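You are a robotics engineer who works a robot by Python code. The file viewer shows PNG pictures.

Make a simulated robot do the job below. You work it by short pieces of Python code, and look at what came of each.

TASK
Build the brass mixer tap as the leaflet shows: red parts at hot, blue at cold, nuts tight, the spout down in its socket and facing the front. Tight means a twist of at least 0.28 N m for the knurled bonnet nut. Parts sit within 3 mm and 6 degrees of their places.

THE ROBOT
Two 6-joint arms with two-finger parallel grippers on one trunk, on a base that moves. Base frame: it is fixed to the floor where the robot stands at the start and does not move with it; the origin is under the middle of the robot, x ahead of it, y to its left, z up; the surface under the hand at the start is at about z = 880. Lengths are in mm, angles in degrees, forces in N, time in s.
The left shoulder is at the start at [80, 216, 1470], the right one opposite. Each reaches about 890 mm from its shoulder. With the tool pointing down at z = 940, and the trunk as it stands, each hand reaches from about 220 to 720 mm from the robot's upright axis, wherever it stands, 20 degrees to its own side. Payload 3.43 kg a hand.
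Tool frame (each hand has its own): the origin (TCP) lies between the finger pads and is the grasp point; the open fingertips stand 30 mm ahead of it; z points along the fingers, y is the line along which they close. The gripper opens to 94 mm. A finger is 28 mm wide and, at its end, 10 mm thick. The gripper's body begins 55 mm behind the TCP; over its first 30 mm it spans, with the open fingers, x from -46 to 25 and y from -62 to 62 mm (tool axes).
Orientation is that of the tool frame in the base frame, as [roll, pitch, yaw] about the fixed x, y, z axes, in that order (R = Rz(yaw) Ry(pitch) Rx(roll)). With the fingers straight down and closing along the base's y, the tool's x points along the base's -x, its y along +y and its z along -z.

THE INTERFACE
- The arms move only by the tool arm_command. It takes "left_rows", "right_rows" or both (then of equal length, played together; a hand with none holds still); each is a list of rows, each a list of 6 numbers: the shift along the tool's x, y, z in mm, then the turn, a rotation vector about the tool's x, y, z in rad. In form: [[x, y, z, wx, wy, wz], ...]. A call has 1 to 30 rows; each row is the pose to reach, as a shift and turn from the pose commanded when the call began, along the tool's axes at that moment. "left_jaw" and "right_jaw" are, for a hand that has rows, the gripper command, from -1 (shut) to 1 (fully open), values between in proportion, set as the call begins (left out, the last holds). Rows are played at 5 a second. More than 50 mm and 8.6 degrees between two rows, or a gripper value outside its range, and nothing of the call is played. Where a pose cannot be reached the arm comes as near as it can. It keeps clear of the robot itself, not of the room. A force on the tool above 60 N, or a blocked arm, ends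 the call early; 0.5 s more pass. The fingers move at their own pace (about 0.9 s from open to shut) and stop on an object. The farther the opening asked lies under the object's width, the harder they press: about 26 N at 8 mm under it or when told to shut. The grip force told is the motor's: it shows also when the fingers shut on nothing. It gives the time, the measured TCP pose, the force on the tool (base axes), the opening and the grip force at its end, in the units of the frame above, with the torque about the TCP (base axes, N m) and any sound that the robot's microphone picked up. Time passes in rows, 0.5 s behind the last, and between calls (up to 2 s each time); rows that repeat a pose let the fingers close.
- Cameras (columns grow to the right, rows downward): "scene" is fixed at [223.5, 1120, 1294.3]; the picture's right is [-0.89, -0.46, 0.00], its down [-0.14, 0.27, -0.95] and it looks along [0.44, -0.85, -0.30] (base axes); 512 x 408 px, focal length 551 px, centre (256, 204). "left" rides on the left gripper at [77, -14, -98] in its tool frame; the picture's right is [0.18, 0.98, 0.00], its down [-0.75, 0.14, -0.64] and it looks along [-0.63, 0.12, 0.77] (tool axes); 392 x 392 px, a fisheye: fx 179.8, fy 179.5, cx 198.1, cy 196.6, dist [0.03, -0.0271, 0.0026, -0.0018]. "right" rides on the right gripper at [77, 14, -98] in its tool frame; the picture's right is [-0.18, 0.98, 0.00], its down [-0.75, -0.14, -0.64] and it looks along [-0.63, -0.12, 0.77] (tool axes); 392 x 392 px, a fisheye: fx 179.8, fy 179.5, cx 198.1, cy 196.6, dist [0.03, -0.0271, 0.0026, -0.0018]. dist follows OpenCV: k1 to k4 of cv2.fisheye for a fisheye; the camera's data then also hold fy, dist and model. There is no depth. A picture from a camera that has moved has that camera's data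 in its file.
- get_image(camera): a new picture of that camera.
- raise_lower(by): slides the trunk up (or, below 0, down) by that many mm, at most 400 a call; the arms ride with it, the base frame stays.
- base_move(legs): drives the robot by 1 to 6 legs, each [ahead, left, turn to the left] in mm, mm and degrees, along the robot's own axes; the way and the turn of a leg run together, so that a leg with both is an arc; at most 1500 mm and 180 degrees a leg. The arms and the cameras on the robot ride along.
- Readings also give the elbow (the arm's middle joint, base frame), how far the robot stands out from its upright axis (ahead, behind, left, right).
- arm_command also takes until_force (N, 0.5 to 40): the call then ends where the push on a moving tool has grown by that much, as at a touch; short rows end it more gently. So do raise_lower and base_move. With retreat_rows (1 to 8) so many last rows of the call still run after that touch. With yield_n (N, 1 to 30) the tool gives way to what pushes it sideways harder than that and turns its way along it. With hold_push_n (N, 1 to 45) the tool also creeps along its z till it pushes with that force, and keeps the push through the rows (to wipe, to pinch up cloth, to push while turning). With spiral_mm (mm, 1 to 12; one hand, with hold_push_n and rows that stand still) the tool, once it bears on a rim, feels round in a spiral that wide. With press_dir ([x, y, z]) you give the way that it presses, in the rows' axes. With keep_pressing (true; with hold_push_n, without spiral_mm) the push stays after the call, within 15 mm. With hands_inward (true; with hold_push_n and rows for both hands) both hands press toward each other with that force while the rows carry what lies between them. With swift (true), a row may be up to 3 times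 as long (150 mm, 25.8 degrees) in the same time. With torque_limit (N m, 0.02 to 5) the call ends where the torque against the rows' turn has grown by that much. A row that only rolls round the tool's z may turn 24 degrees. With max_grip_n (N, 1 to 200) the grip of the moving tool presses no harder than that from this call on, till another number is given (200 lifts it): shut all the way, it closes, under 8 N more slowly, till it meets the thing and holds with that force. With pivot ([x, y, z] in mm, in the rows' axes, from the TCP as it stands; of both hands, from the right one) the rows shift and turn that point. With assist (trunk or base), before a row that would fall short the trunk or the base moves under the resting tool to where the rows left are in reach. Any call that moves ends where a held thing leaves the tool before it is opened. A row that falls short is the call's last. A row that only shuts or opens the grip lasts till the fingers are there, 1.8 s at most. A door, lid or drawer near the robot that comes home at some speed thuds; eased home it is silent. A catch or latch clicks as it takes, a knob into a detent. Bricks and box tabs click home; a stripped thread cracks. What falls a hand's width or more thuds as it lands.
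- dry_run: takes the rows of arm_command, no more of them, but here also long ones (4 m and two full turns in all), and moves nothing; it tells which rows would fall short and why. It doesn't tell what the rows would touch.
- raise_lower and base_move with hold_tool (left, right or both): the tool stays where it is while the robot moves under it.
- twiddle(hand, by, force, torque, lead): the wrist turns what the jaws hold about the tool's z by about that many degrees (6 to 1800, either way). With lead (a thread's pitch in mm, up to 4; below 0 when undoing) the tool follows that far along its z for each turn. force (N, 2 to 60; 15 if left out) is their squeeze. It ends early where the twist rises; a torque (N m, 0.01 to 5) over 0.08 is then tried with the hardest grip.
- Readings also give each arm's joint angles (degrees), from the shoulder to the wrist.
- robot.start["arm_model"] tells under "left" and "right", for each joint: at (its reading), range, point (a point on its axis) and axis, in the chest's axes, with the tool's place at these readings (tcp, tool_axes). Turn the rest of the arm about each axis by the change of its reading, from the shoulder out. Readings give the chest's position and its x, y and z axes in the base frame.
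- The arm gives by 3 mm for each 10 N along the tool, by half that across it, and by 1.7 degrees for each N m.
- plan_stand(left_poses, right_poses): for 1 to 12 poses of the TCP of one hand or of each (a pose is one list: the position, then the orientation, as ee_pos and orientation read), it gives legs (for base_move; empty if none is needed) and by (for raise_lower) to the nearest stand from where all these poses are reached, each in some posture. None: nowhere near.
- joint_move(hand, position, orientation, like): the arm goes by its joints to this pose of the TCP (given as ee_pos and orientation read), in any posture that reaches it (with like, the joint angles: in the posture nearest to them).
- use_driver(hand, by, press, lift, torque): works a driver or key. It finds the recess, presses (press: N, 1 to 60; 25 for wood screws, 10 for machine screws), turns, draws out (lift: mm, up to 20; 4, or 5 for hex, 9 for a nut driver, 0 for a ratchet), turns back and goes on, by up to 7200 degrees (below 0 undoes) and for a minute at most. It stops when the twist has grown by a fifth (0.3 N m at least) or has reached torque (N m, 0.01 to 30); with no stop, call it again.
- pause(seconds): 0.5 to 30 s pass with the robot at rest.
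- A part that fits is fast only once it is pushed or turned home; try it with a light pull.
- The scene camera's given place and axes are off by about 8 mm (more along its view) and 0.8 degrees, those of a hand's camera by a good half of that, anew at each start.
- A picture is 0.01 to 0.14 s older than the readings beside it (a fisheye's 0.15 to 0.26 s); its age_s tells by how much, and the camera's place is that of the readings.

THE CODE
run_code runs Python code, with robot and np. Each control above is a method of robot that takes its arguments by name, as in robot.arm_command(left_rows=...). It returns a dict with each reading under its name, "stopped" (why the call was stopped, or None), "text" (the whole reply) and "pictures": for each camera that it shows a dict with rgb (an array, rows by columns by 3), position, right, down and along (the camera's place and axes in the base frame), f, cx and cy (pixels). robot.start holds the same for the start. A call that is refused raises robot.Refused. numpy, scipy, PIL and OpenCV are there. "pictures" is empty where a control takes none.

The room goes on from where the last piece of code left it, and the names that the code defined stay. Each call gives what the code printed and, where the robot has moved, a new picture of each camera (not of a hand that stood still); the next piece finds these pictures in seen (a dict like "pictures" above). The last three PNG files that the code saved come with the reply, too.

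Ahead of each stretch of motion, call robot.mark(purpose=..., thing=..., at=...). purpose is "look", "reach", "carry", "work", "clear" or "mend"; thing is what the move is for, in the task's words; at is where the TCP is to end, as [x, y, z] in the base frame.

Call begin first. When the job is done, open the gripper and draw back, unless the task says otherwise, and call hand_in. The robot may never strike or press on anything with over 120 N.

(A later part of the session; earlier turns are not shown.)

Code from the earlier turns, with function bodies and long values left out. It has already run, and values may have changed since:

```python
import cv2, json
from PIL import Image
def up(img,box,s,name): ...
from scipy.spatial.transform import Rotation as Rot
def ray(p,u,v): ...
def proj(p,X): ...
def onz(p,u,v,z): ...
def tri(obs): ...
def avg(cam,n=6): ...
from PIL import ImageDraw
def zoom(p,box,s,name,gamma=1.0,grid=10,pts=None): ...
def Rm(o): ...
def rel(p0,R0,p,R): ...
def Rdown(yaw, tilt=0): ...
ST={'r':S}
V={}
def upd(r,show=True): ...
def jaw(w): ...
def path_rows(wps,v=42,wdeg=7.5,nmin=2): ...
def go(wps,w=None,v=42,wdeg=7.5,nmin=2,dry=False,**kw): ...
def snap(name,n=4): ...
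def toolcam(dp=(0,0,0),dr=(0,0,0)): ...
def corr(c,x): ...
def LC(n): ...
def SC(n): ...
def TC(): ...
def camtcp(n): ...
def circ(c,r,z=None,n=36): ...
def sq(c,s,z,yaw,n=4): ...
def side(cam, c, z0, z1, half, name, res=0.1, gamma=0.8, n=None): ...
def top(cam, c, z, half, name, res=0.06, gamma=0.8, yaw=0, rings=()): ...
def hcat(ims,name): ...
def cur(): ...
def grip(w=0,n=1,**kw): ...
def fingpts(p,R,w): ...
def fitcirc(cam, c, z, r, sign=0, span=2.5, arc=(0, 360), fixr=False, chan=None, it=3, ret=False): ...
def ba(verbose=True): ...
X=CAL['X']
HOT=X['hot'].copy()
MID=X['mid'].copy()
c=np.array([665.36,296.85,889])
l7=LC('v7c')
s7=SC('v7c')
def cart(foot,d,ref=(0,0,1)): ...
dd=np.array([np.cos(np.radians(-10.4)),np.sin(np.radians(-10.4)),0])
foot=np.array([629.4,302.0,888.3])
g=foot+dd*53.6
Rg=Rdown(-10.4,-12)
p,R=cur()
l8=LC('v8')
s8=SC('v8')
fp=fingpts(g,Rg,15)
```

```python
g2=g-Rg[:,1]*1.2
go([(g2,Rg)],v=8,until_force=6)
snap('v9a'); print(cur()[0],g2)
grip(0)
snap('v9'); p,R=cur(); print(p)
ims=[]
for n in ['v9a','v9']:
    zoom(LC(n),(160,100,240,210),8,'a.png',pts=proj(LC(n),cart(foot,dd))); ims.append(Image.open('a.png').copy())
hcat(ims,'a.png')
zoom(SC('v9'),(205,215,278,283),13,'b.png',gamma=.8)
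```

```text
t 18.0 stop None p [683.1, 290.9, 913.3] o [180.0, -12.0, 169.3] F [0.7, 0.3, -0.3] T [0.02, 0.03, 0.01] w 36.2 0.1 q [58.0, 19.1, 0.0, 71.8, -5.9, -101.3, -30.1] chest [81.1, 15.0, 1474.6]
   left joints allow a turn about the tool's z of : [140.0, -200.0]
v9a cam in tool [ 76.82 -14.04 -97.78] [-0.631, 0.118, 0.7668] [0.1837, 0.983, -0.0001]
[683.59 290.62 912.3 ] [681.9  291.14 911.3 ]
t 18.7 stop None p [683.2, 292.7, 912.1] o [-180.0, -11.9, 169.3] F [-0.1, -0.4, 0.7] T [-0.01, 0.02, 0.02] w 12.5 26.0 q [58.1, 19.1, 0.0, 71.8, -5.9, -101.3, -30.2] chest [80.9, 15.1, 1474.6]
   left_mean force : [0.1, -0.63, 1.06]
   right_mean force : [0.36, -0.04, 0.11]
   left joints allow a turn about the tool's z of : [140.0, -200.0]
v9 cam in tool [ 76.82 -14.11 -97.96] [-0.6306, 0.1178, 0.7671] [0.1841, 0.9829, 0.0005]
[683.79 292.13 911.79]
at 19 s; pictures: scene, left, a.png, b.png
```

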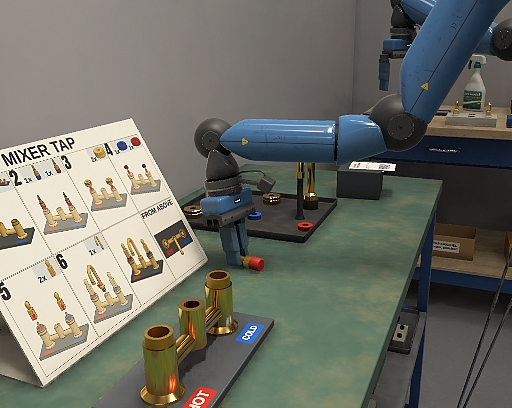

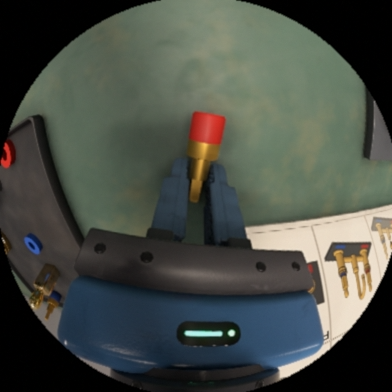

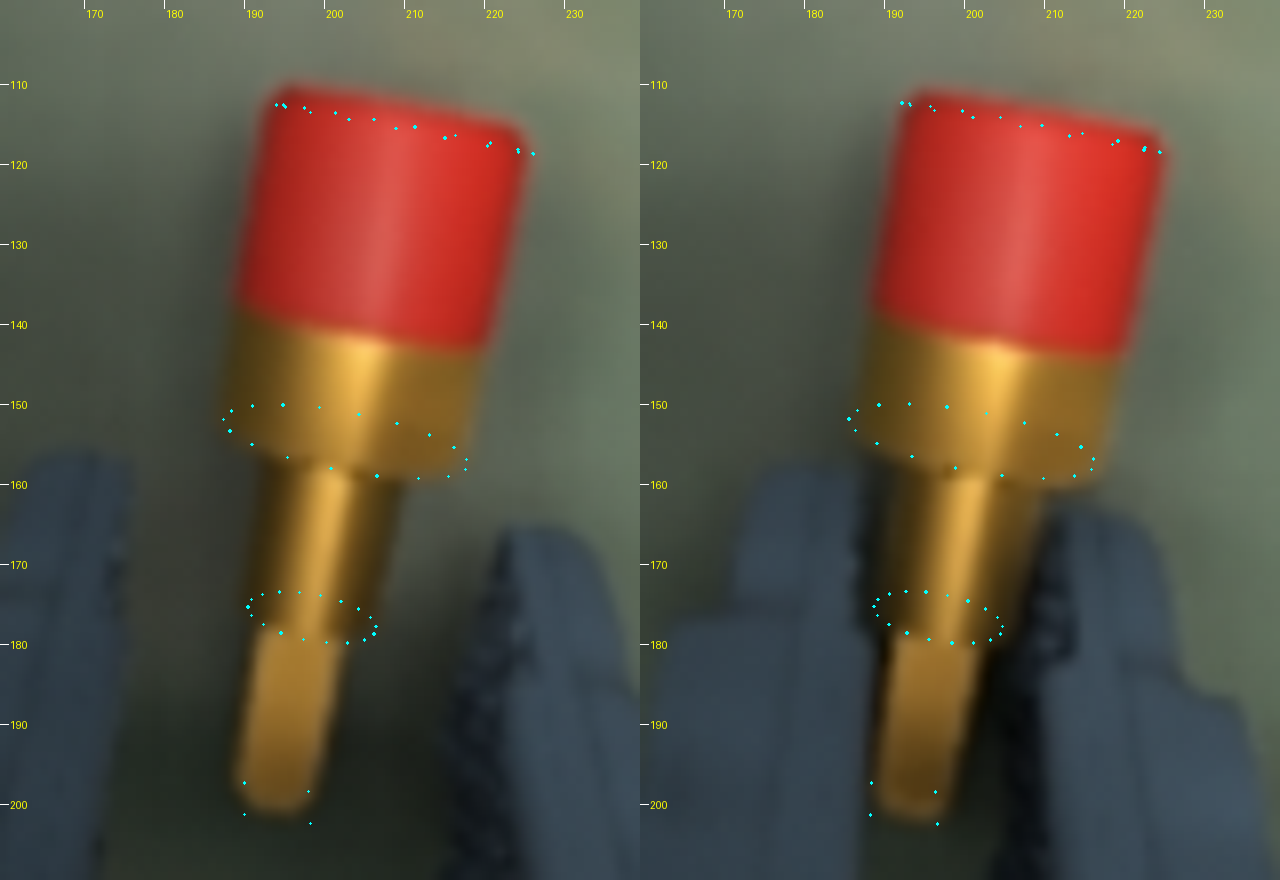

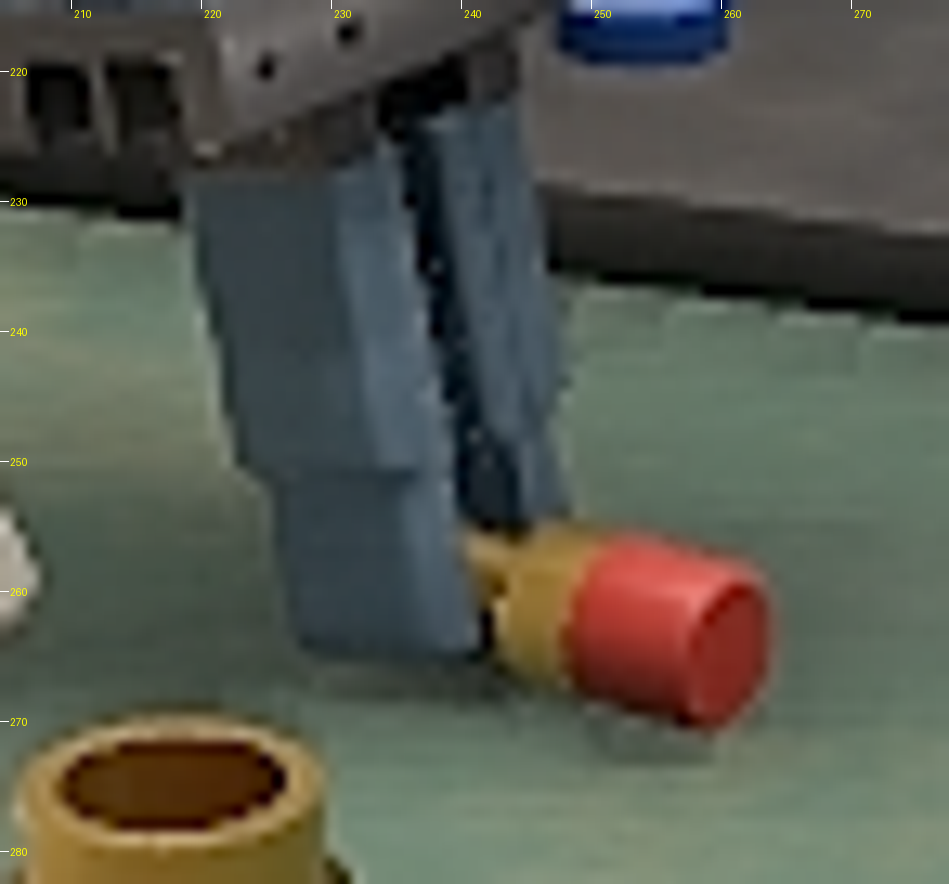

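```python
p,R=camtcp('v9'); foot=np.array([628.4,302.2,888.4]); fT=R.T@(foot-p); dT=R.T@dd; print(fT,dT)
robot.mark(purpose='carry',thing='red cartridge',at=[552,658,1000])
go([([680,300,960],Rdown(-8,-5)),([625,420,1110],Rdown(25,40))],v=30,wdeg=6)
snap('v10')
ims=[]
for n in ['v9','v10']:
    zoom(LC(n),(160,100,240,210),8,'a.png',pts=proj(TC(),cart(fT,dT,(0,1,0)))); ims.append(Image.open('a.png').copy())
hcat(ims,'a.png')
p,R=cur(); pts=proj(SC('v10'),cart(p+R@fT,R@dT)); u,v=pts.mean(0).astype(int); zoom(SC('v10'),(u-45,v-50,u+45,v+40),10,'b.png',pts=pts)
```

```text
[50.41 -0.27 34.46] [-0.98  0.01 -0.21]
t 21.5 stop None p [625.5, 420.7, 1110.6] o [-179.8, 40.1, -155.0] F [0.6, -0.2, -0.4] T [-0.03, 0.0, -0.01] w 13.0 25.7 q [85.1, 1.2, 0.0, 124.4, 13.5, -87.4, -16.8] chest [80.9, 15.1, 1474.6]
   left joints allow a turn about the tool's z of : [150.0, -180.0]
v10 cam in tool [ 77.32 -14.44 -98.27] [-0.6308, 0.1186, 0.7668] [0.1846, 0.9828, -0.0]
at 21 s; pictures: scene, left, a.png, b.png
```

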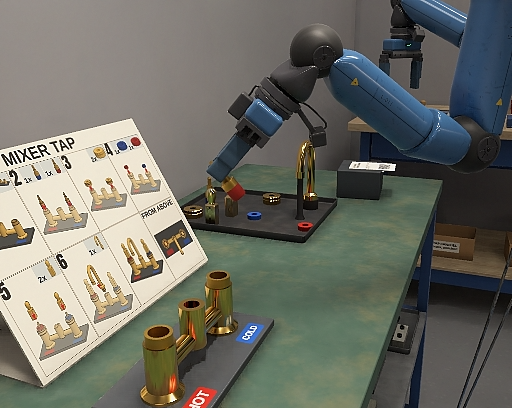

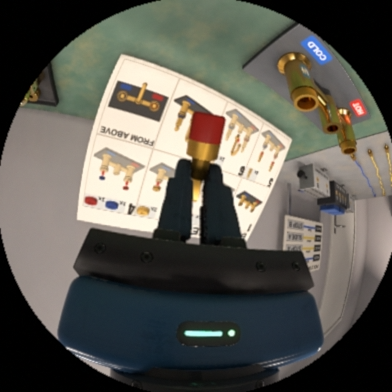

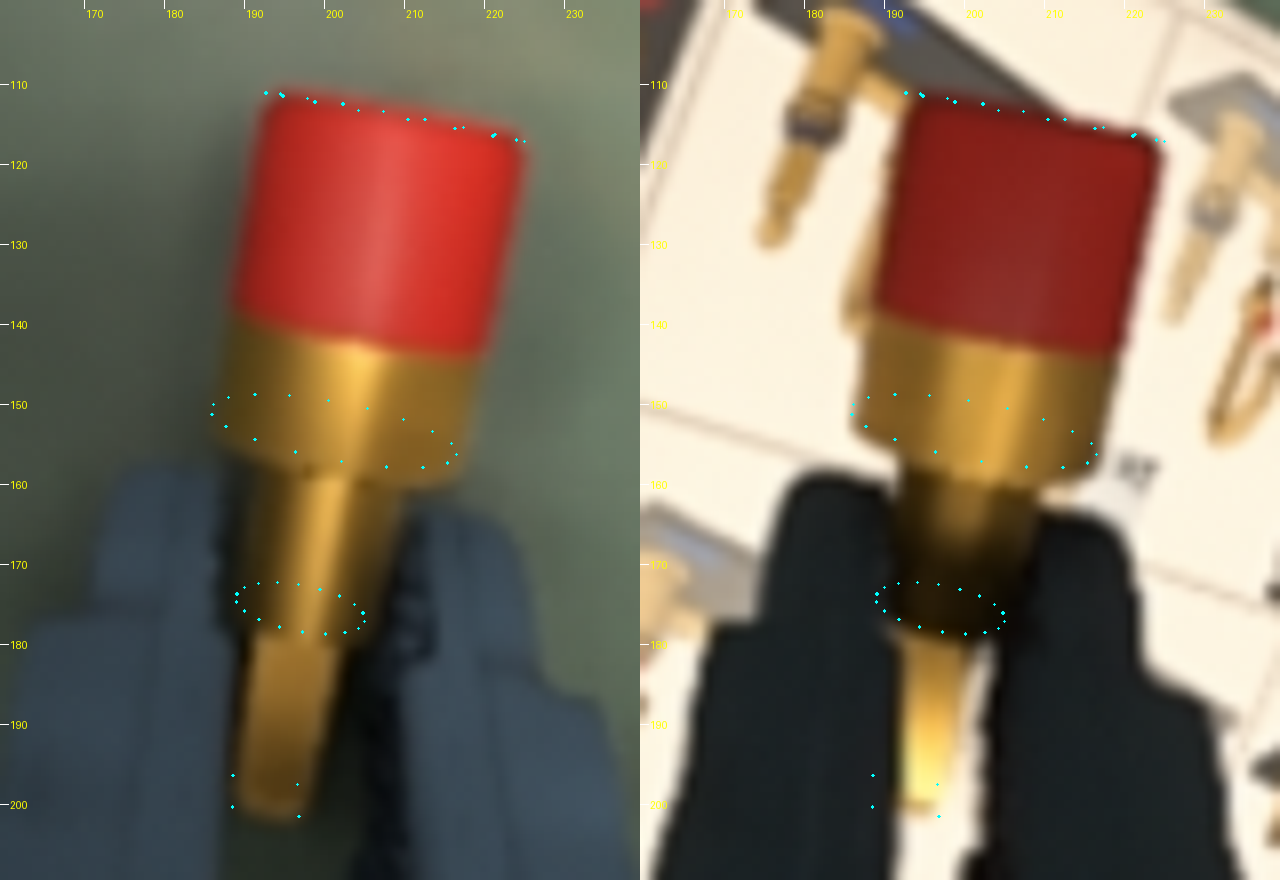

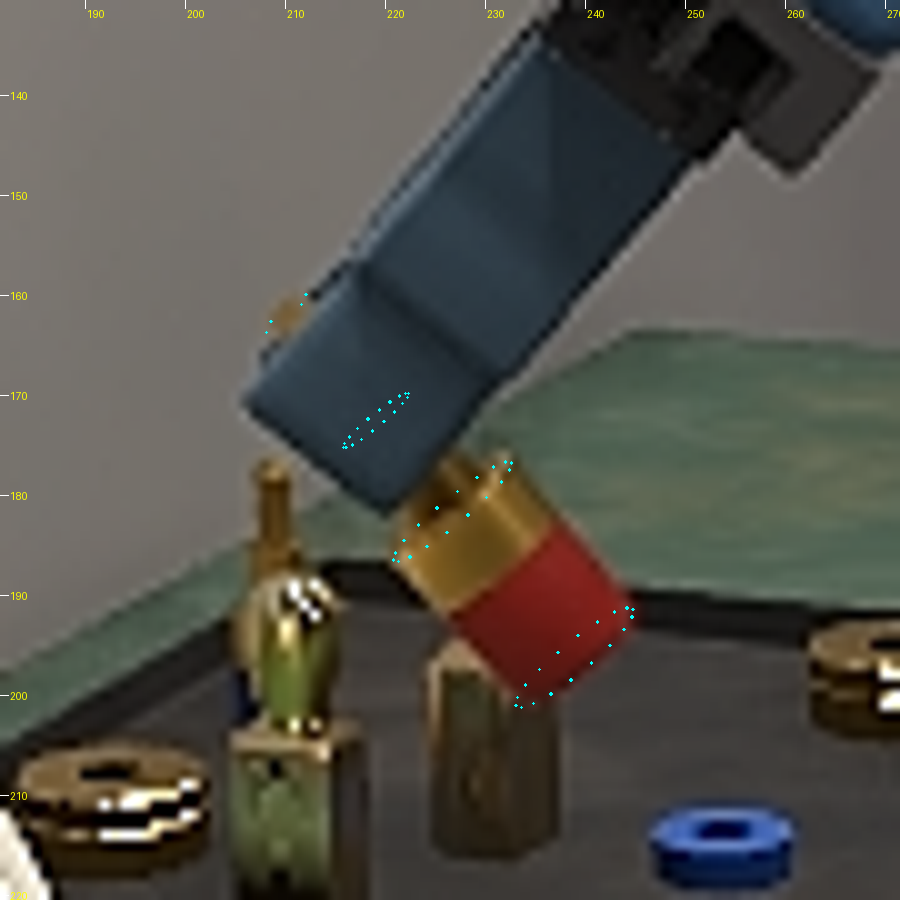

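```python
Ri=Rdown(60,78.1); print(Ri@dT)
tgt=np.r_[HOT[:2],HOT[2]+12]-Ri@fT
go([(tgt+[0,0,135],Ri)],v=35,wdeg=6.5)
upd(robot.raise_lower(by=-135))
```

```text
[-0.01  0.    1.  ]
t 23.6 stop None p [556.9, 667.3, 1175.5] o [178.9, 78.4, -121.3] F [0.3, -0.2, -1.8] T [-0.02, -0.01, 0.02] w 12.8 25.7 q [103.2, 9.6, 0.0, 104.0, 6.7, -35.5, -6.5] chest [81.1, 15.5, 1474.6]
   left joints allow a turn about the tool's z of : [160.0, -170.0]
t 25.8 stop None p [557.2, 668.3, 1042.2] o [178.5, 78.3, -121.5] F [0.3, 0.8, -0.2] T [-0.01, 0.0, -0.02] w 12.8 26.3 q [103.1, 9.7, 0.0, 104.2, 6.5, -35.7, -6.4] chest [81.0, 15.2, 1340.4]
at 26 s; pictures: scene, right, left
```

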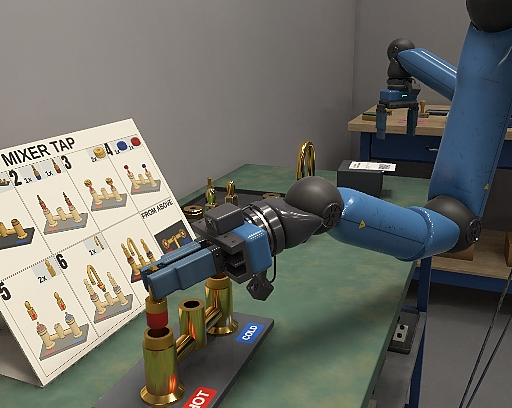

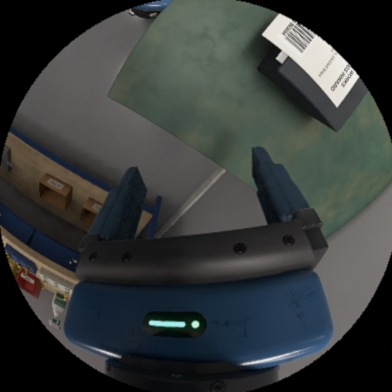

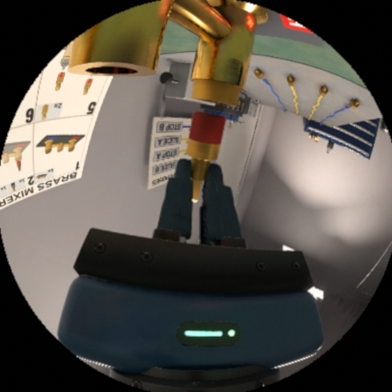

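```python
snap('v11'); p,R=cur(); print(p,p+R@fT,R@dT)
hcat([side(SC('v11'),HOT,950,1040,28,None),side(LC('v11'),HOT,950,1040,28,None)],'a.png')
print(LC('v11')['position'])
```

```text
v11 cam in tool [ 77.   -13.92 -98.08] [-0.6306, 0.1173, 0.7672] [0.184, 0.9829, 0.001]
[ 556.77  668.17 1042.26] [568.51 688.53 985.91] [-0. -0.  1.]
[512.83 567.   983.66]
at 26 s; pictures: a.png
```

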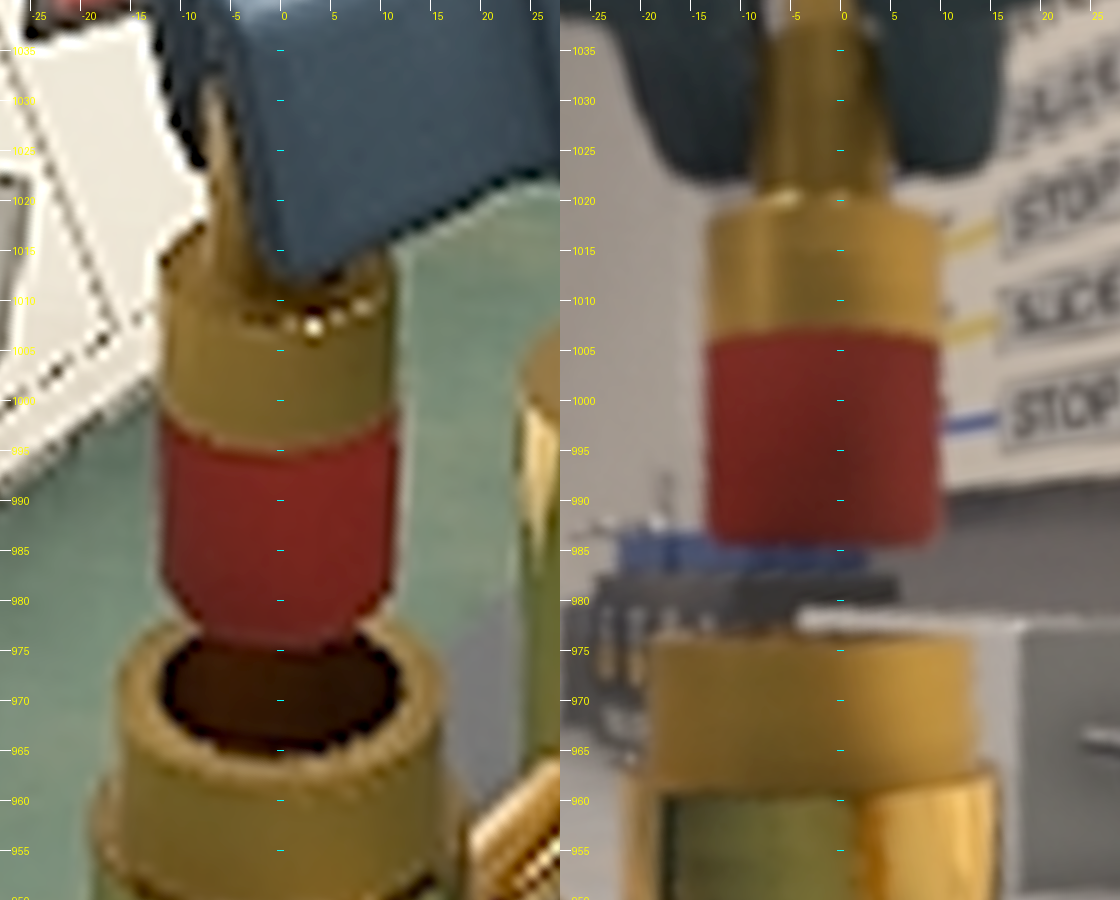

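```python
def shift(ds,rots=None,**kw):
    p0,R0=cur()
    rows=[list(R0.T@np.array(d,float))+(list(R0.T@np.radians(rots[i])) if rots is not None else [0,0,0]) for i,d in enumerate(ds)]
    if 'w' in kw: kw['left_jaw']=jaw(kw.pop('w'))
    return upd(robot.arm_command(left_rows=rows,**kw))
def solve2(camA,camB,c,ea,eb):
    E=[]
    for cam in (camA,camB):
        d=np.array(c[:2])-cam['position'][:2]; d/=np.linalg.norm(d); E.append([d[1],-d[0]])
    return np.linalg.solve(np.array(E),[ea,eb])
dxy=solve2(SC('v11'),LC('v11'),HOT,.15,-1.1); print(dxy)
shift([[*dxy,-z] for z in (3,6,8,10,12,15,19,24,29,34,38,41,43.5)],until_force=6)
p,R=cur(); print(p,p+R@fT)
```

```text
[-0.83  0.82]
t 29.2 stop stopped in row 13 (left hand): the force on the tool changed by as much as was asked; the commanded pose now lies on the row's line, as far along as the tool got p [556.7, 667.8, 1002.0] o [178.8, 78.8, -121.1] F [0.5, 1.1, 1.6] T [0.02, 0.01, -0.01] w 12.8 25.9 q [103.2, 8.2, 0.0, 98.5, 8.2, -28.3, -8.2] chest [80.2, 15.1, 1339.1]
   left joints allow a turn about the tool's z of : [160.0, -180.0]
   stopped in row 13 (left hand) : the force on the tool changed by as much as was asked; the commanded pose now lies on the row's line, as far along as the tool got
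[ 556.82  667.47 1001.78] [568.82 688.2  945.62]
at 29 s; pictures: scene, left
```

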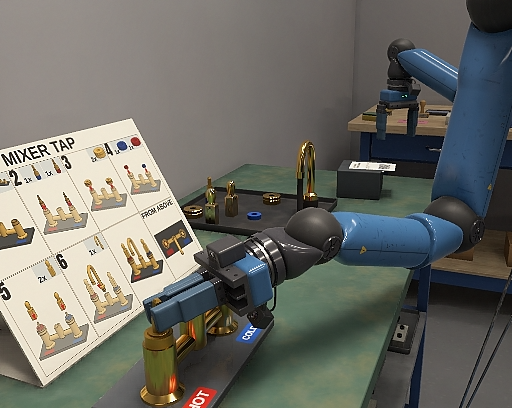

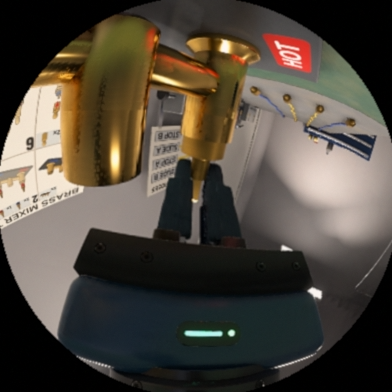

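```python
snap('v12'); p,R=cur(); print(p,p+R@fT,R@dT)
hcat([side(SC('v12'),HOT,945,1025,28,None),side(LC('v12'),HOT,945,1025,28,None)],'a.png')
```

```text
v12 cam in tool [ 77.06 -14.07 -98.04] [-0.6299, 0.1176, 0.7677] [0.1843, 0.9829, 0.0007]
[ 556.82  667.47 1001.78] [568.82 688.2  945.62] [-0.01 -0.01  1.  ]
at 29 s; pictures: a.png
```

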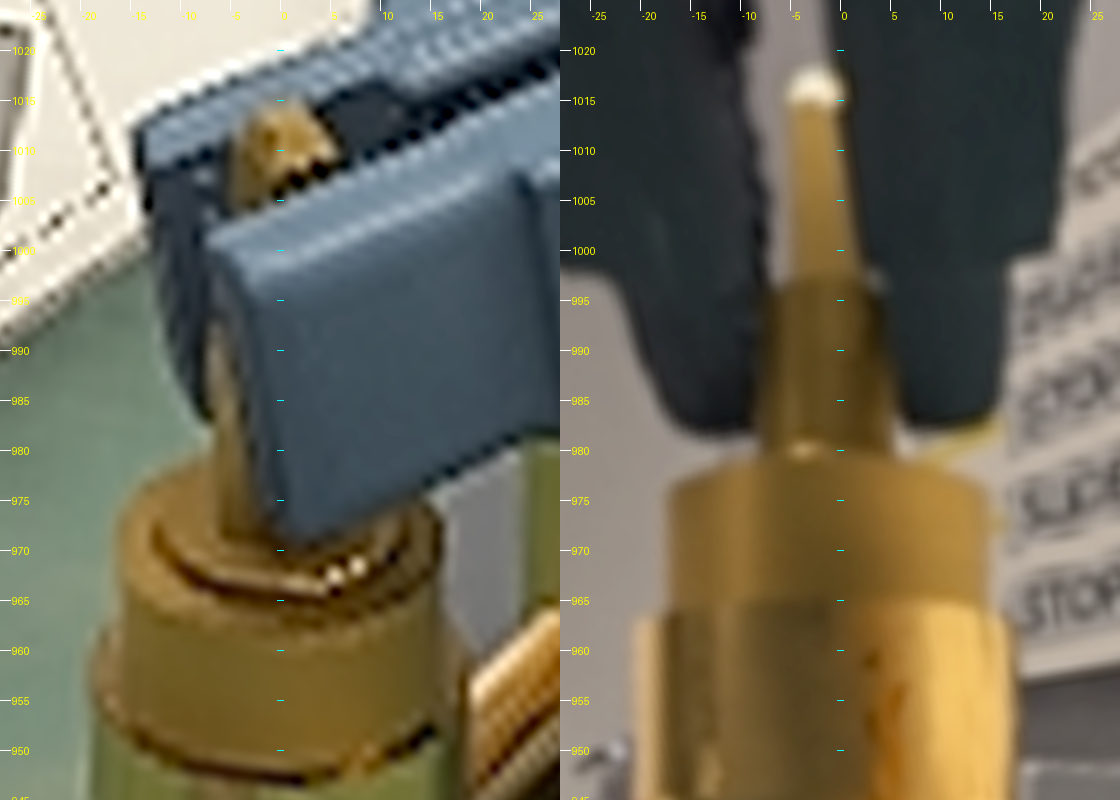

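```python
hx=np.array([568.3,687.8])
robot.mark(purpose='mend',thing='red cartridge',at=[*hx,1029])
grip(36)
wps=[]
for t,z in [(66,1003),(45,1006),(22,1005),(0,1002)]:
    Rr=Rdown(60,t); wps.append((np.r_[hx,z]-Rr@[0,0,30-6*t/78],Rr))
go(wps,v=30)
```

```text
t 30.1 stop None p [556.4, 668.6, 1001.2] o [179.1, 78.4, -121.1] F [-0.3, 0.3, -0.4] T [-0.01, 0.04, 0.02] w 36.1 0.0 q [103.2, 8.1, 0.0, 98.6, 8.1, -28.6, -8.1] chest [80.4, 15.6, 1339.1]
   left_mean force : [0.0, 0.09, 1.16]
   right_mean force : [-0.07, 0.44, -0.19]
   left joints allow a turn about the tool's z of : [160.0, -180.0]
t 32.8 stop None p [567.8, 689.6, 1033.2] o [180.0, -0.4, -119.5] F [0.3, -0.1, 0.5] T [-0.02, -0.01, 0.0] w 36.1 0.1 q [102.0, 55.0, 0.0, 55.4, -0.1, -110.8, -2.3] chest [80.6, 15.6, 1339.1]
   left joints allow a turn about the tool's z of : [170.0, -170.0]
at 33 s; pictures: scene, left
```

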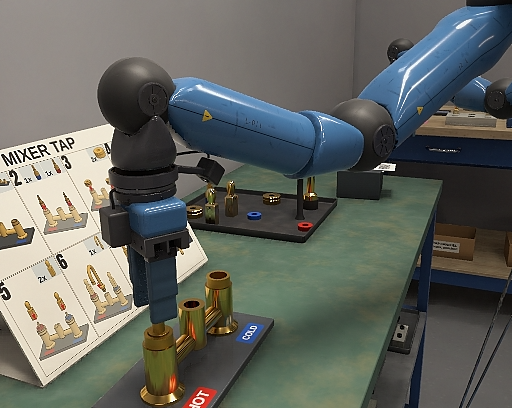

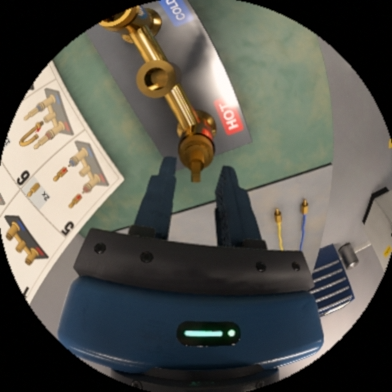

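```python
snap('v13'); p,R=cur(); print(p)
l13=LC('v13'); s13=SC('v13')
zoom(l13,(160,125,240,205),12,'a.png',gamma=.7,pts=proj(TC(),[[0,0,z] for z in range(0,65,5)]))
zoom(s13,(120,265,200,350),11,'b.png',gamma=.7,pts=proj(s13,fingpts(p,R,36)))
hcat([top(l13,hx,z,20,None,res=.08,yaw=60,rings=rg,gamma=.7) for z,rg in [(973,(12.3,16.3)),(993,(6.5,)),(1013,(3,))]],'c.png')
```

```text
v13 cam in tool [ 76.87 -13.74 -97.89] [-0.6306, 0.1178, 0.7671] [0.1829, 0.9832, -0.0006]
[ 567.16  690.54 1032.75]
at 33 s; pictures: a.png, b.png, c.png
```

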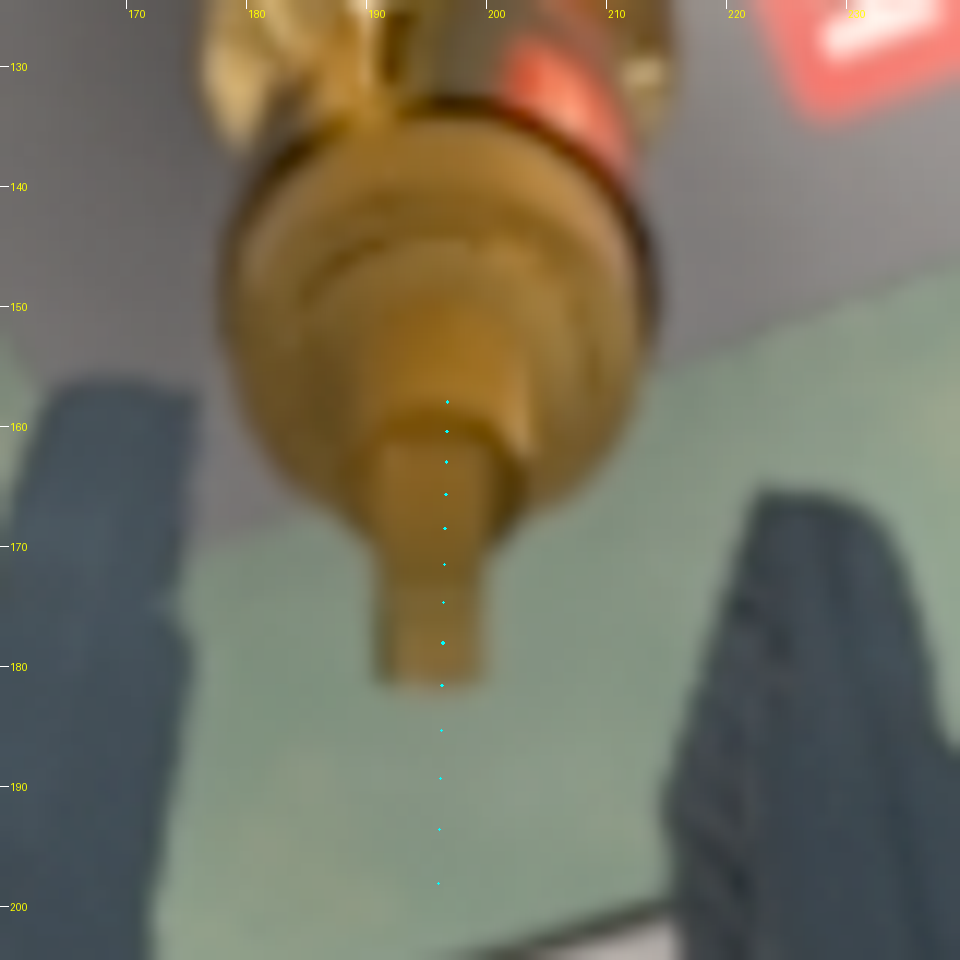

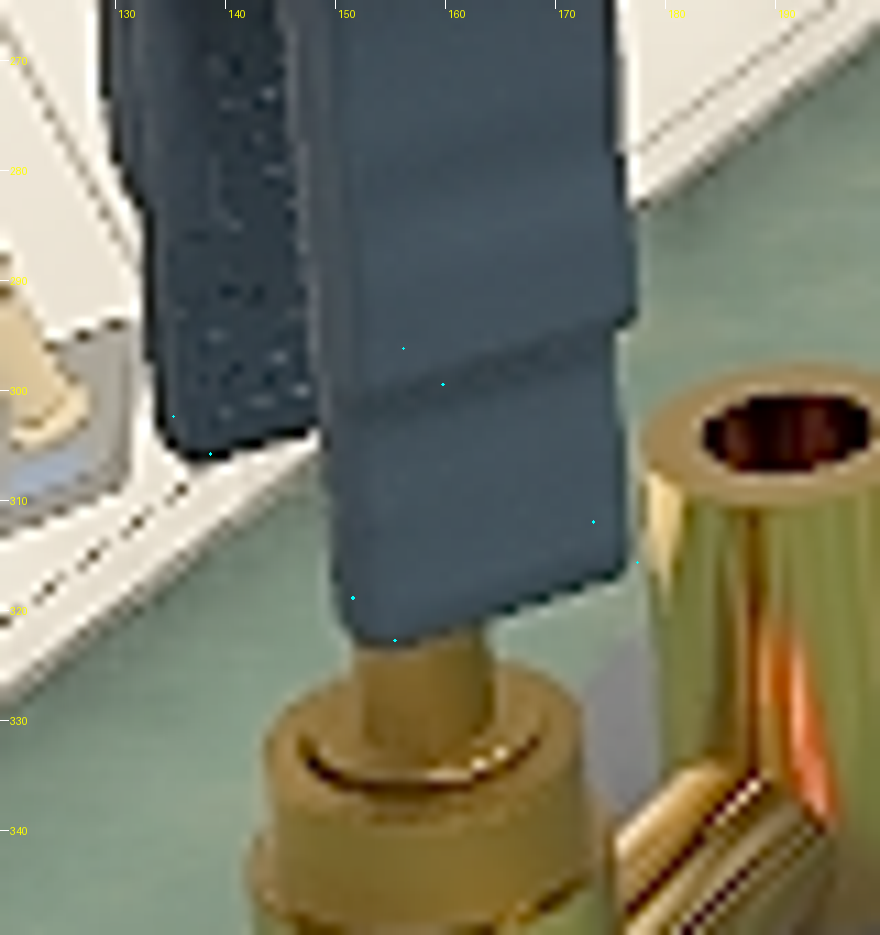

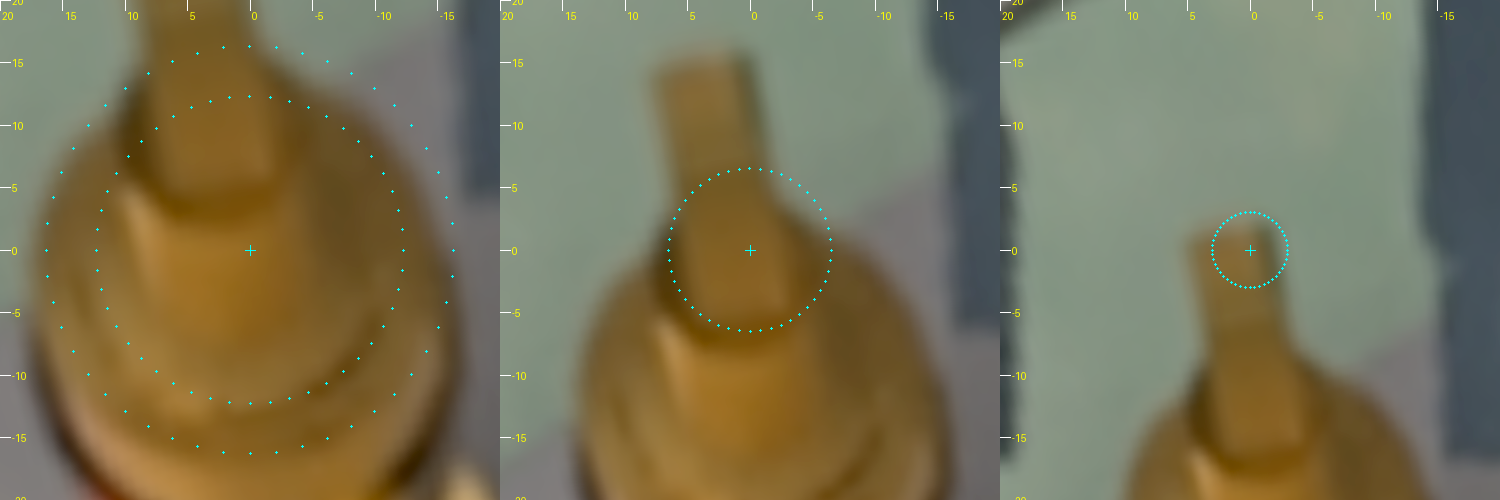

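```python
def toolview(n,x0=13,half=30,z0=-35,z1=40,res=.12,gamma=.7):
    cam=TC(); cam['rgb']=V[n]['left']['rgb']
    yy,zz=np.meshgrid(np.arange(-half,half,res),np.arange(z0,z1,res))
    m=proj(cam,np.stack([np.full_like(yy,x0),yy,zz],-1)).astype(np.float32)
    a=cv2.remap(cam['rgb'],m[...,0],m[...,1],cv2.INTER_CUBIC)
    im=Image.fromarray((255*(a/255.)**gamma).astype(np.uint8)); D=ImageDraw.Draw(im)
    for z in range(z0,z1,5):
        Y=(z-z0)/res; D.text((2,Y-5),str(z),fill='yellow')
        for y in range(-half,half+1,5): D.ellipse([(y+half)/res-1,Y-1,(y+half)/res+1,Y+1],fill='cyan' if y else 'red')
    return im
hcat([toolview('v7c',half=25),toolview('v10',half=25),toolview('v13',half=40)],'a.png')
print(fitcirc(l13,MID,MID[2],9.5,sign=1), fitcirc(l13,MID,MID[2],17,sign=0))
hcat([top(l13,MID,MID[2],25,None,res=.08,rings=(9.5,17)),top(s13,MID,MID[2],25,None,res=.08,rings=(9.5,17))],'b.png')
```

```text
(array([574.43, 607.34, 967.08]), np.float64(10.25), 0.08, 50) (array([574.62, 607.18, 967.08]), np.float64(17.37), 0.1, 65)
at 33 s; pictures: a.png, b.png
```

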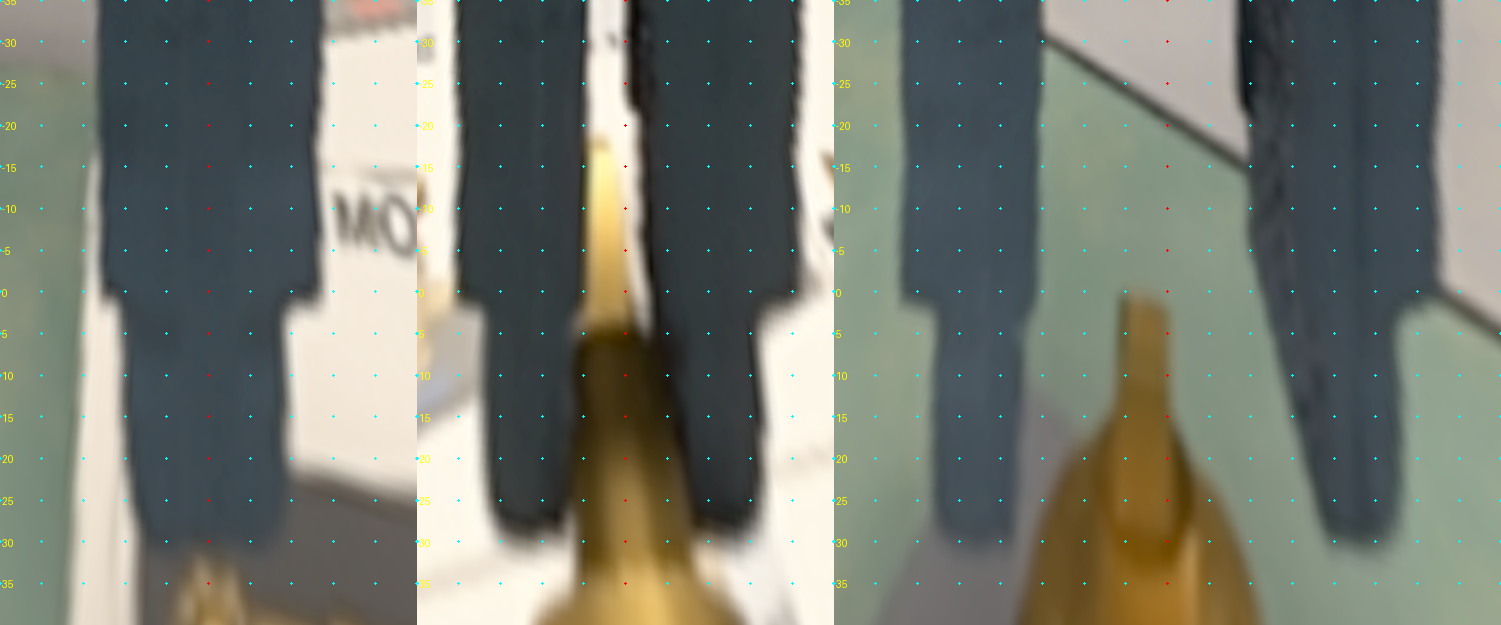

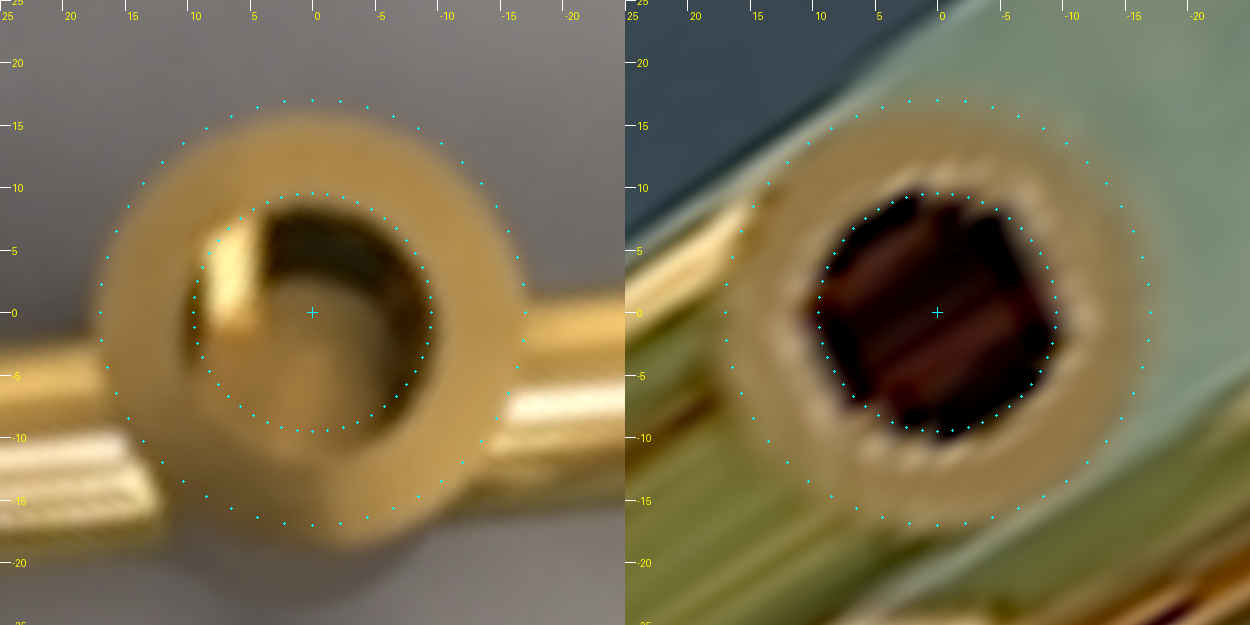

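```python
hx=np.array([567.6,688.2])
go([([*hx,1024.5],Rdown(73))],w=22,v=20)
grip(0)
z0=cur()[0]; print(z0)
robot.mark(purpose='work',thing='red cartridge',at=[*hx,1023])
y0=Rot.from_matrix(cur()[1]).as_euler('xyz',degrees=True)[2]+180; da=95.2-y0; print(y0,da)
r=shift([[0,0,0]]*8,rots=[[0,0,da*t] for t in (0,.15,.4,.65,.87,1,1,1)],hold_push_n=10,torque_limit=.2)
print(cur()[0]-z0)
```

```text
t 33.8 stop None p [568.0, 687.6, 1023.2] o [-179.9, 0.0, -107.1] F [0.2, 0.6, 1.2] T [0.01, -0.01, 0.0] w 21.5 0.0 q [101.8, 53.9, 0.0, 55.9, 0.1, -109.8, 10.3] chest [80.4, 16.0, 1340.2]
   left joints allow a turn about the tool's z of : [180.0, -160.0]
t 34.6 stop None p [567.1, 688.0, 1025.2] o [-179.6, 0.3, -107.1] F [0.0, 0.0, 0.9] T [0.05, 0.03, 0.01] w 6.8 25.9 q [101.9, 53.6, 0.0, 56.6, 0.3, -109.9, 10.4] chest [80.2, 15.9, 1340.2]
   left_mean force : [-0.14, 0.22, 0.73]
   right_mean force : [0.01, 0.07, -0.13]
   left joints allow a turn about the tool's z of : [180.0, -160.0]
[ 567.6   687.11 1023.91]
72.89819910893776 22.301800891062243
t 36.4 stop None p [566.3, 687.5, 1024.7] o [-179.9, 0.5, -84.8] F [-0.7, -0.2, 10.7] T [-0.1, 0.08, -0.03] w 6.8 26.0 q [101.8, 53.7, 0.0, 56.1, -0.2, -109.4, 32.6] chest [79.0, 14.5, 1339.5]
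   left_mean force : [-1.53, -0.65, 10.03]
   right_mean force : [0.0, -0.17, 0.41]
   left joints allow a turn about the tool's z of : [200.0, -140.0]
[-1.59 -0.27  0.97]
at 36 s; pictures: scene, left
```

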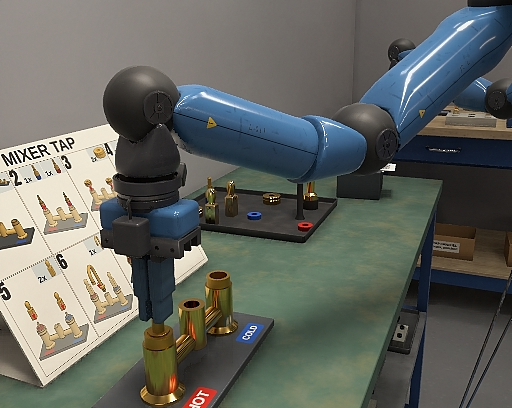

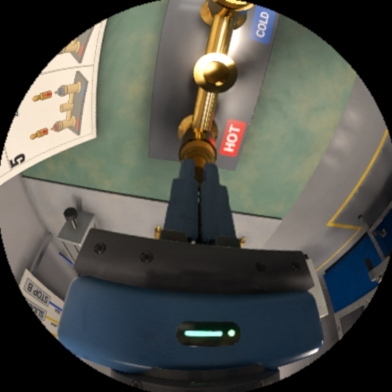

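```python
snap('v14')
def ik(p,R,zs=None):
    r=ST['r']; A=np.array(r['chest axes']).T; sh=np.array(r['chest position'])+A@[79.6,215.5,.2]
    if zs is not None: sh[2]=zs
    wv=np.asarray(p,float)-205*R[:,2]-sh; rr_=np.hypot(*wv[:2]); d=np.linalg.norm(wv); az=np.arctan2(wv[1],wv[0])
    if d>684: return dict(d=round(d))
    line=np.arctan2(wv[2],rr_); b=np.arccos((d*d+319.7**2-364.3**2)/(2*d*319.7)); el=line+b+np.radians(6.6)
    fa=np.array([np.cos(el)*np.cos(az),np.cos(el)*np.sin(az),np.sin(el)])
    return dict(d=round(d),q1=round(np.degrees(az)+39.3),q6=round(np.degrees(np.arccos(fa@R[:,2]))),elz=round(sh[2]+wv[2]-319.7*np.sin(line+b)))
def Rlean(yaw,tilt,az):
    return Rot.from_rotvec(np.radians(tilt)*np.array([np.sin(np.radians(az)),-np.cos(np.radians(az)),0])).as_matrix()@Rdown(yaw)
def check(wps,v=42,wdeg=7.5):
    rows,pp=path_rows(wps,v,wdeg); p0,R0=cur()
    for r_,p in zip(rows,pp): print(p,ik(p,R0@Rot.from_rotvec(r_[3:]).as_matrix()))
    print(robot.dry_run(left_rows=rows)['text'])
B=X['btip']
wps=[([567,688,1050],Rdown(95)),([625,590,1052],Rlean(86,16,55)),([735,310,1030],Rlean(66,26,22)),([850,110,1022],Rlean(49,10,0)),([B[0],B[1],1022],Rdown(40))]
check(wps)
```

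```text
v14 cam in tool [ 77.16 -13.91 -98.05] [-0.6308, 0.1175, 0.7671] [0.1837, 0.983, 0.0005]
[ 566.51  687.96 1045.53] {'d': 634, 'q1': 102, 'q6': 112, 'elz': 1165}
[ 573.31  679.6  1050.91] {'d': 617, 'q1': 101, 'q6': 113, 'elz': 1148}
[ 594.01  646.04 1051.69] {'d': 580, 'q1': 98, 'q6': 114, 'elz': 1115}
[ 617.5   604.56 1051.98] {'d': 541, 'q1': 93, 'q6': 114, 'elz': 1085}
[ 634.3   570.25 1051.73] {'d': 516, 'q1': 90, 'q6': 114, 'elz': 1069}
[ 648.67  536.49 1050.24] {'d': 497, 'q1': 87, 'q6': 115, 'elz': 1057}
[ 661.91  502.1  1047.71] {'d': 479, 'q1': 84, 'q6': 115, 'elz': 1046}
[ 674.45  467.31 1044.48] {'d': 462, 'q1': 80, 'q6': 115, 'elz': 1036}
[ 686.72  432.37 1040.88] {'d': 447, 'q1': 76, 'q6': 115, 'elz': 1028}
[ 699.17  397.52 1037.23] {'d': 436, 'q1': 72, 'q6': 114, 'elz': 1021}
[ 712.21  363.02 1033.88] {'d': 427, 'q1': 68, 'q6': 113, 'elz': 1015}
[ 726.29  329.09 1031.16] {'d': 422, 'q1': 63, 'q6': 111, 'elz': 1012}
[ 741.82  295.95 1029.26] {'d': 426, 'q1': 59, 'q6': 111, 'elz': 1013}
[ 758.78  263.4  1027.49] {'d': 439, 'q1': 54, 'q6': 113, 'elz': 1019}
[ 776.85  231.25 1025.77] {'d': 457, 'q1': 50, 'q6': 114, 'elz': 1026}
[ 795.67  199.41 1024.23] {'d': 478, 'q1': 46, 'q6': 115, 'elz': 1036}
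[ 814.91  167.74 1023.  ] {'d': 502, 'q1': 43, 'q6': 115, 'elz': 1049}
[ 834.23  136.14 1022.22] {'d': 528, 'q1': 39, 'q6': 114, 'elz': 1064}
[ 853.29  104.5  1022.  ] {'d': 555, 'q1': 37, 'q6': 114, 'elz': 1082}
[ 872.4    72.92 1022.  ] {'d': 586, 'q1': 34, 'q6': 112, 'elz': 1106}
[ 891.76   41.48 1022.  ] {'d': 619, 'q1': 31, 'q6': 110, 'elz': 1136}
[ 907.75   15.85 1022.  ] {'d': 647, 'q1': 29, 'q6': 106, 'elz': 1171}
[ 914.9     4.48 1022.  ] {'d': 660, 'q1': 28, 'q6': 103, 'elz': 1191}
every row is in reach
at 36 s; pictures: scene
```

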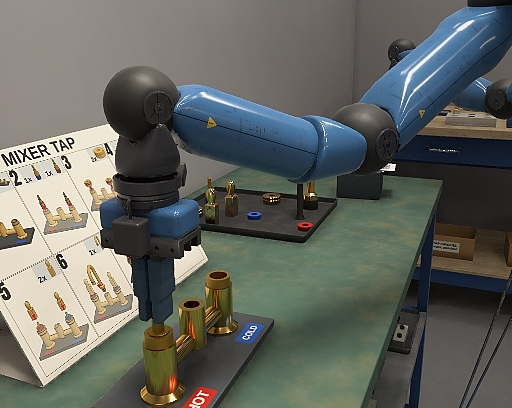

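```python
robot.mark(purpose='clear',thing='red cartridge',at=[567,688,1050])
grip(32)
robot.mark(purpose='reach',thing='blue cartridge',at=[B[0],B[1],946])
wps=[([567,688,1050],Rdown(95)),([625,590,1052],Rlean(86,21,55)),([735,310,1030],Rlean(66,30,22)),([850,110,1018],Rlean(49,14,0)),([B[0],B[1],1000],Rdown(40))]
go(wps)
```

```text
t 38.3 stop None p [567.9, 688.3, 1024.6] o [-180.0, 0.1, -84.9] F [0.6, -0.3, 0.2] T [-0.01, 0.0, 0.04] w 31.4 0.1 q [101.8, 53.9, 0.0, 56.0, -0.1, -109.8, 32.6] chest [80.1, 16.5, 1340.4]
   left_mean force : [-0.34, 0.21, 0.43]
   right_mean force : [-0.08, -0.2, -0.15]
   left joints allow a turn about the tool's z of : [200.0, -140.0]
t 43.0 stop None p [914.0, 5.8, 992.3] o [179.7, 0.2, -139.8] F [-0.4, 0.0, 0.6] T [0.03, -0.01, 0.0] w 31.4 0.1 q [27.9, 58.6, 0.0, 40.9, -0.4, -99.5, 51.6] chest [80.0, 16.5, 1340.4]
   left joints allow a turn about the tool's z of : [220.0, -120.0]
at 43 s; pictures: scene, left
```

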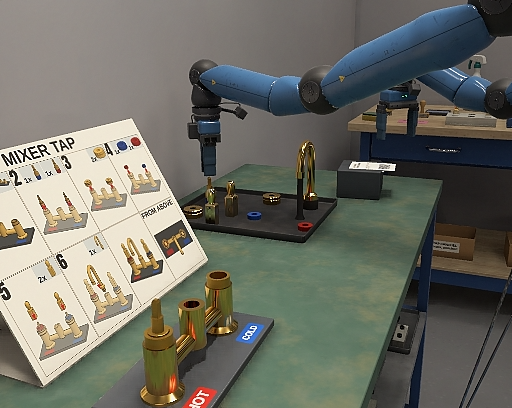

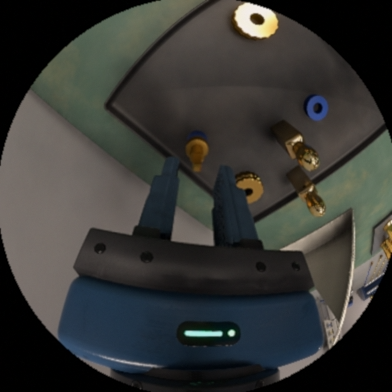

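```python
snap('v15'); p,R=cur(); print(p)
l15=LC('v15'); s15=SC('v15')
hcat([top(l15,B,z,18,None,res=.075,yaw=40,rings=rg,gamma=.8) for z,rg in [(912,(6.5,12)),(929.5,(6.5,)),(950.3,(3,))]],'a.png')
side(s15,HOT,950,1025,28,'b.png')
zoom(l15,(60,20,330,230),4.5,'c.png',grid=20)
```

```text
v15 cam in tool [ 77.1  -14.35 -98.  ] [-0.6312, 0.1181, 0.7665] [0.1847, 0.9829, 0.0006]
[914.59   4.48 992.29]
at 43 s; pictures: a.png, b.png, c.png
```

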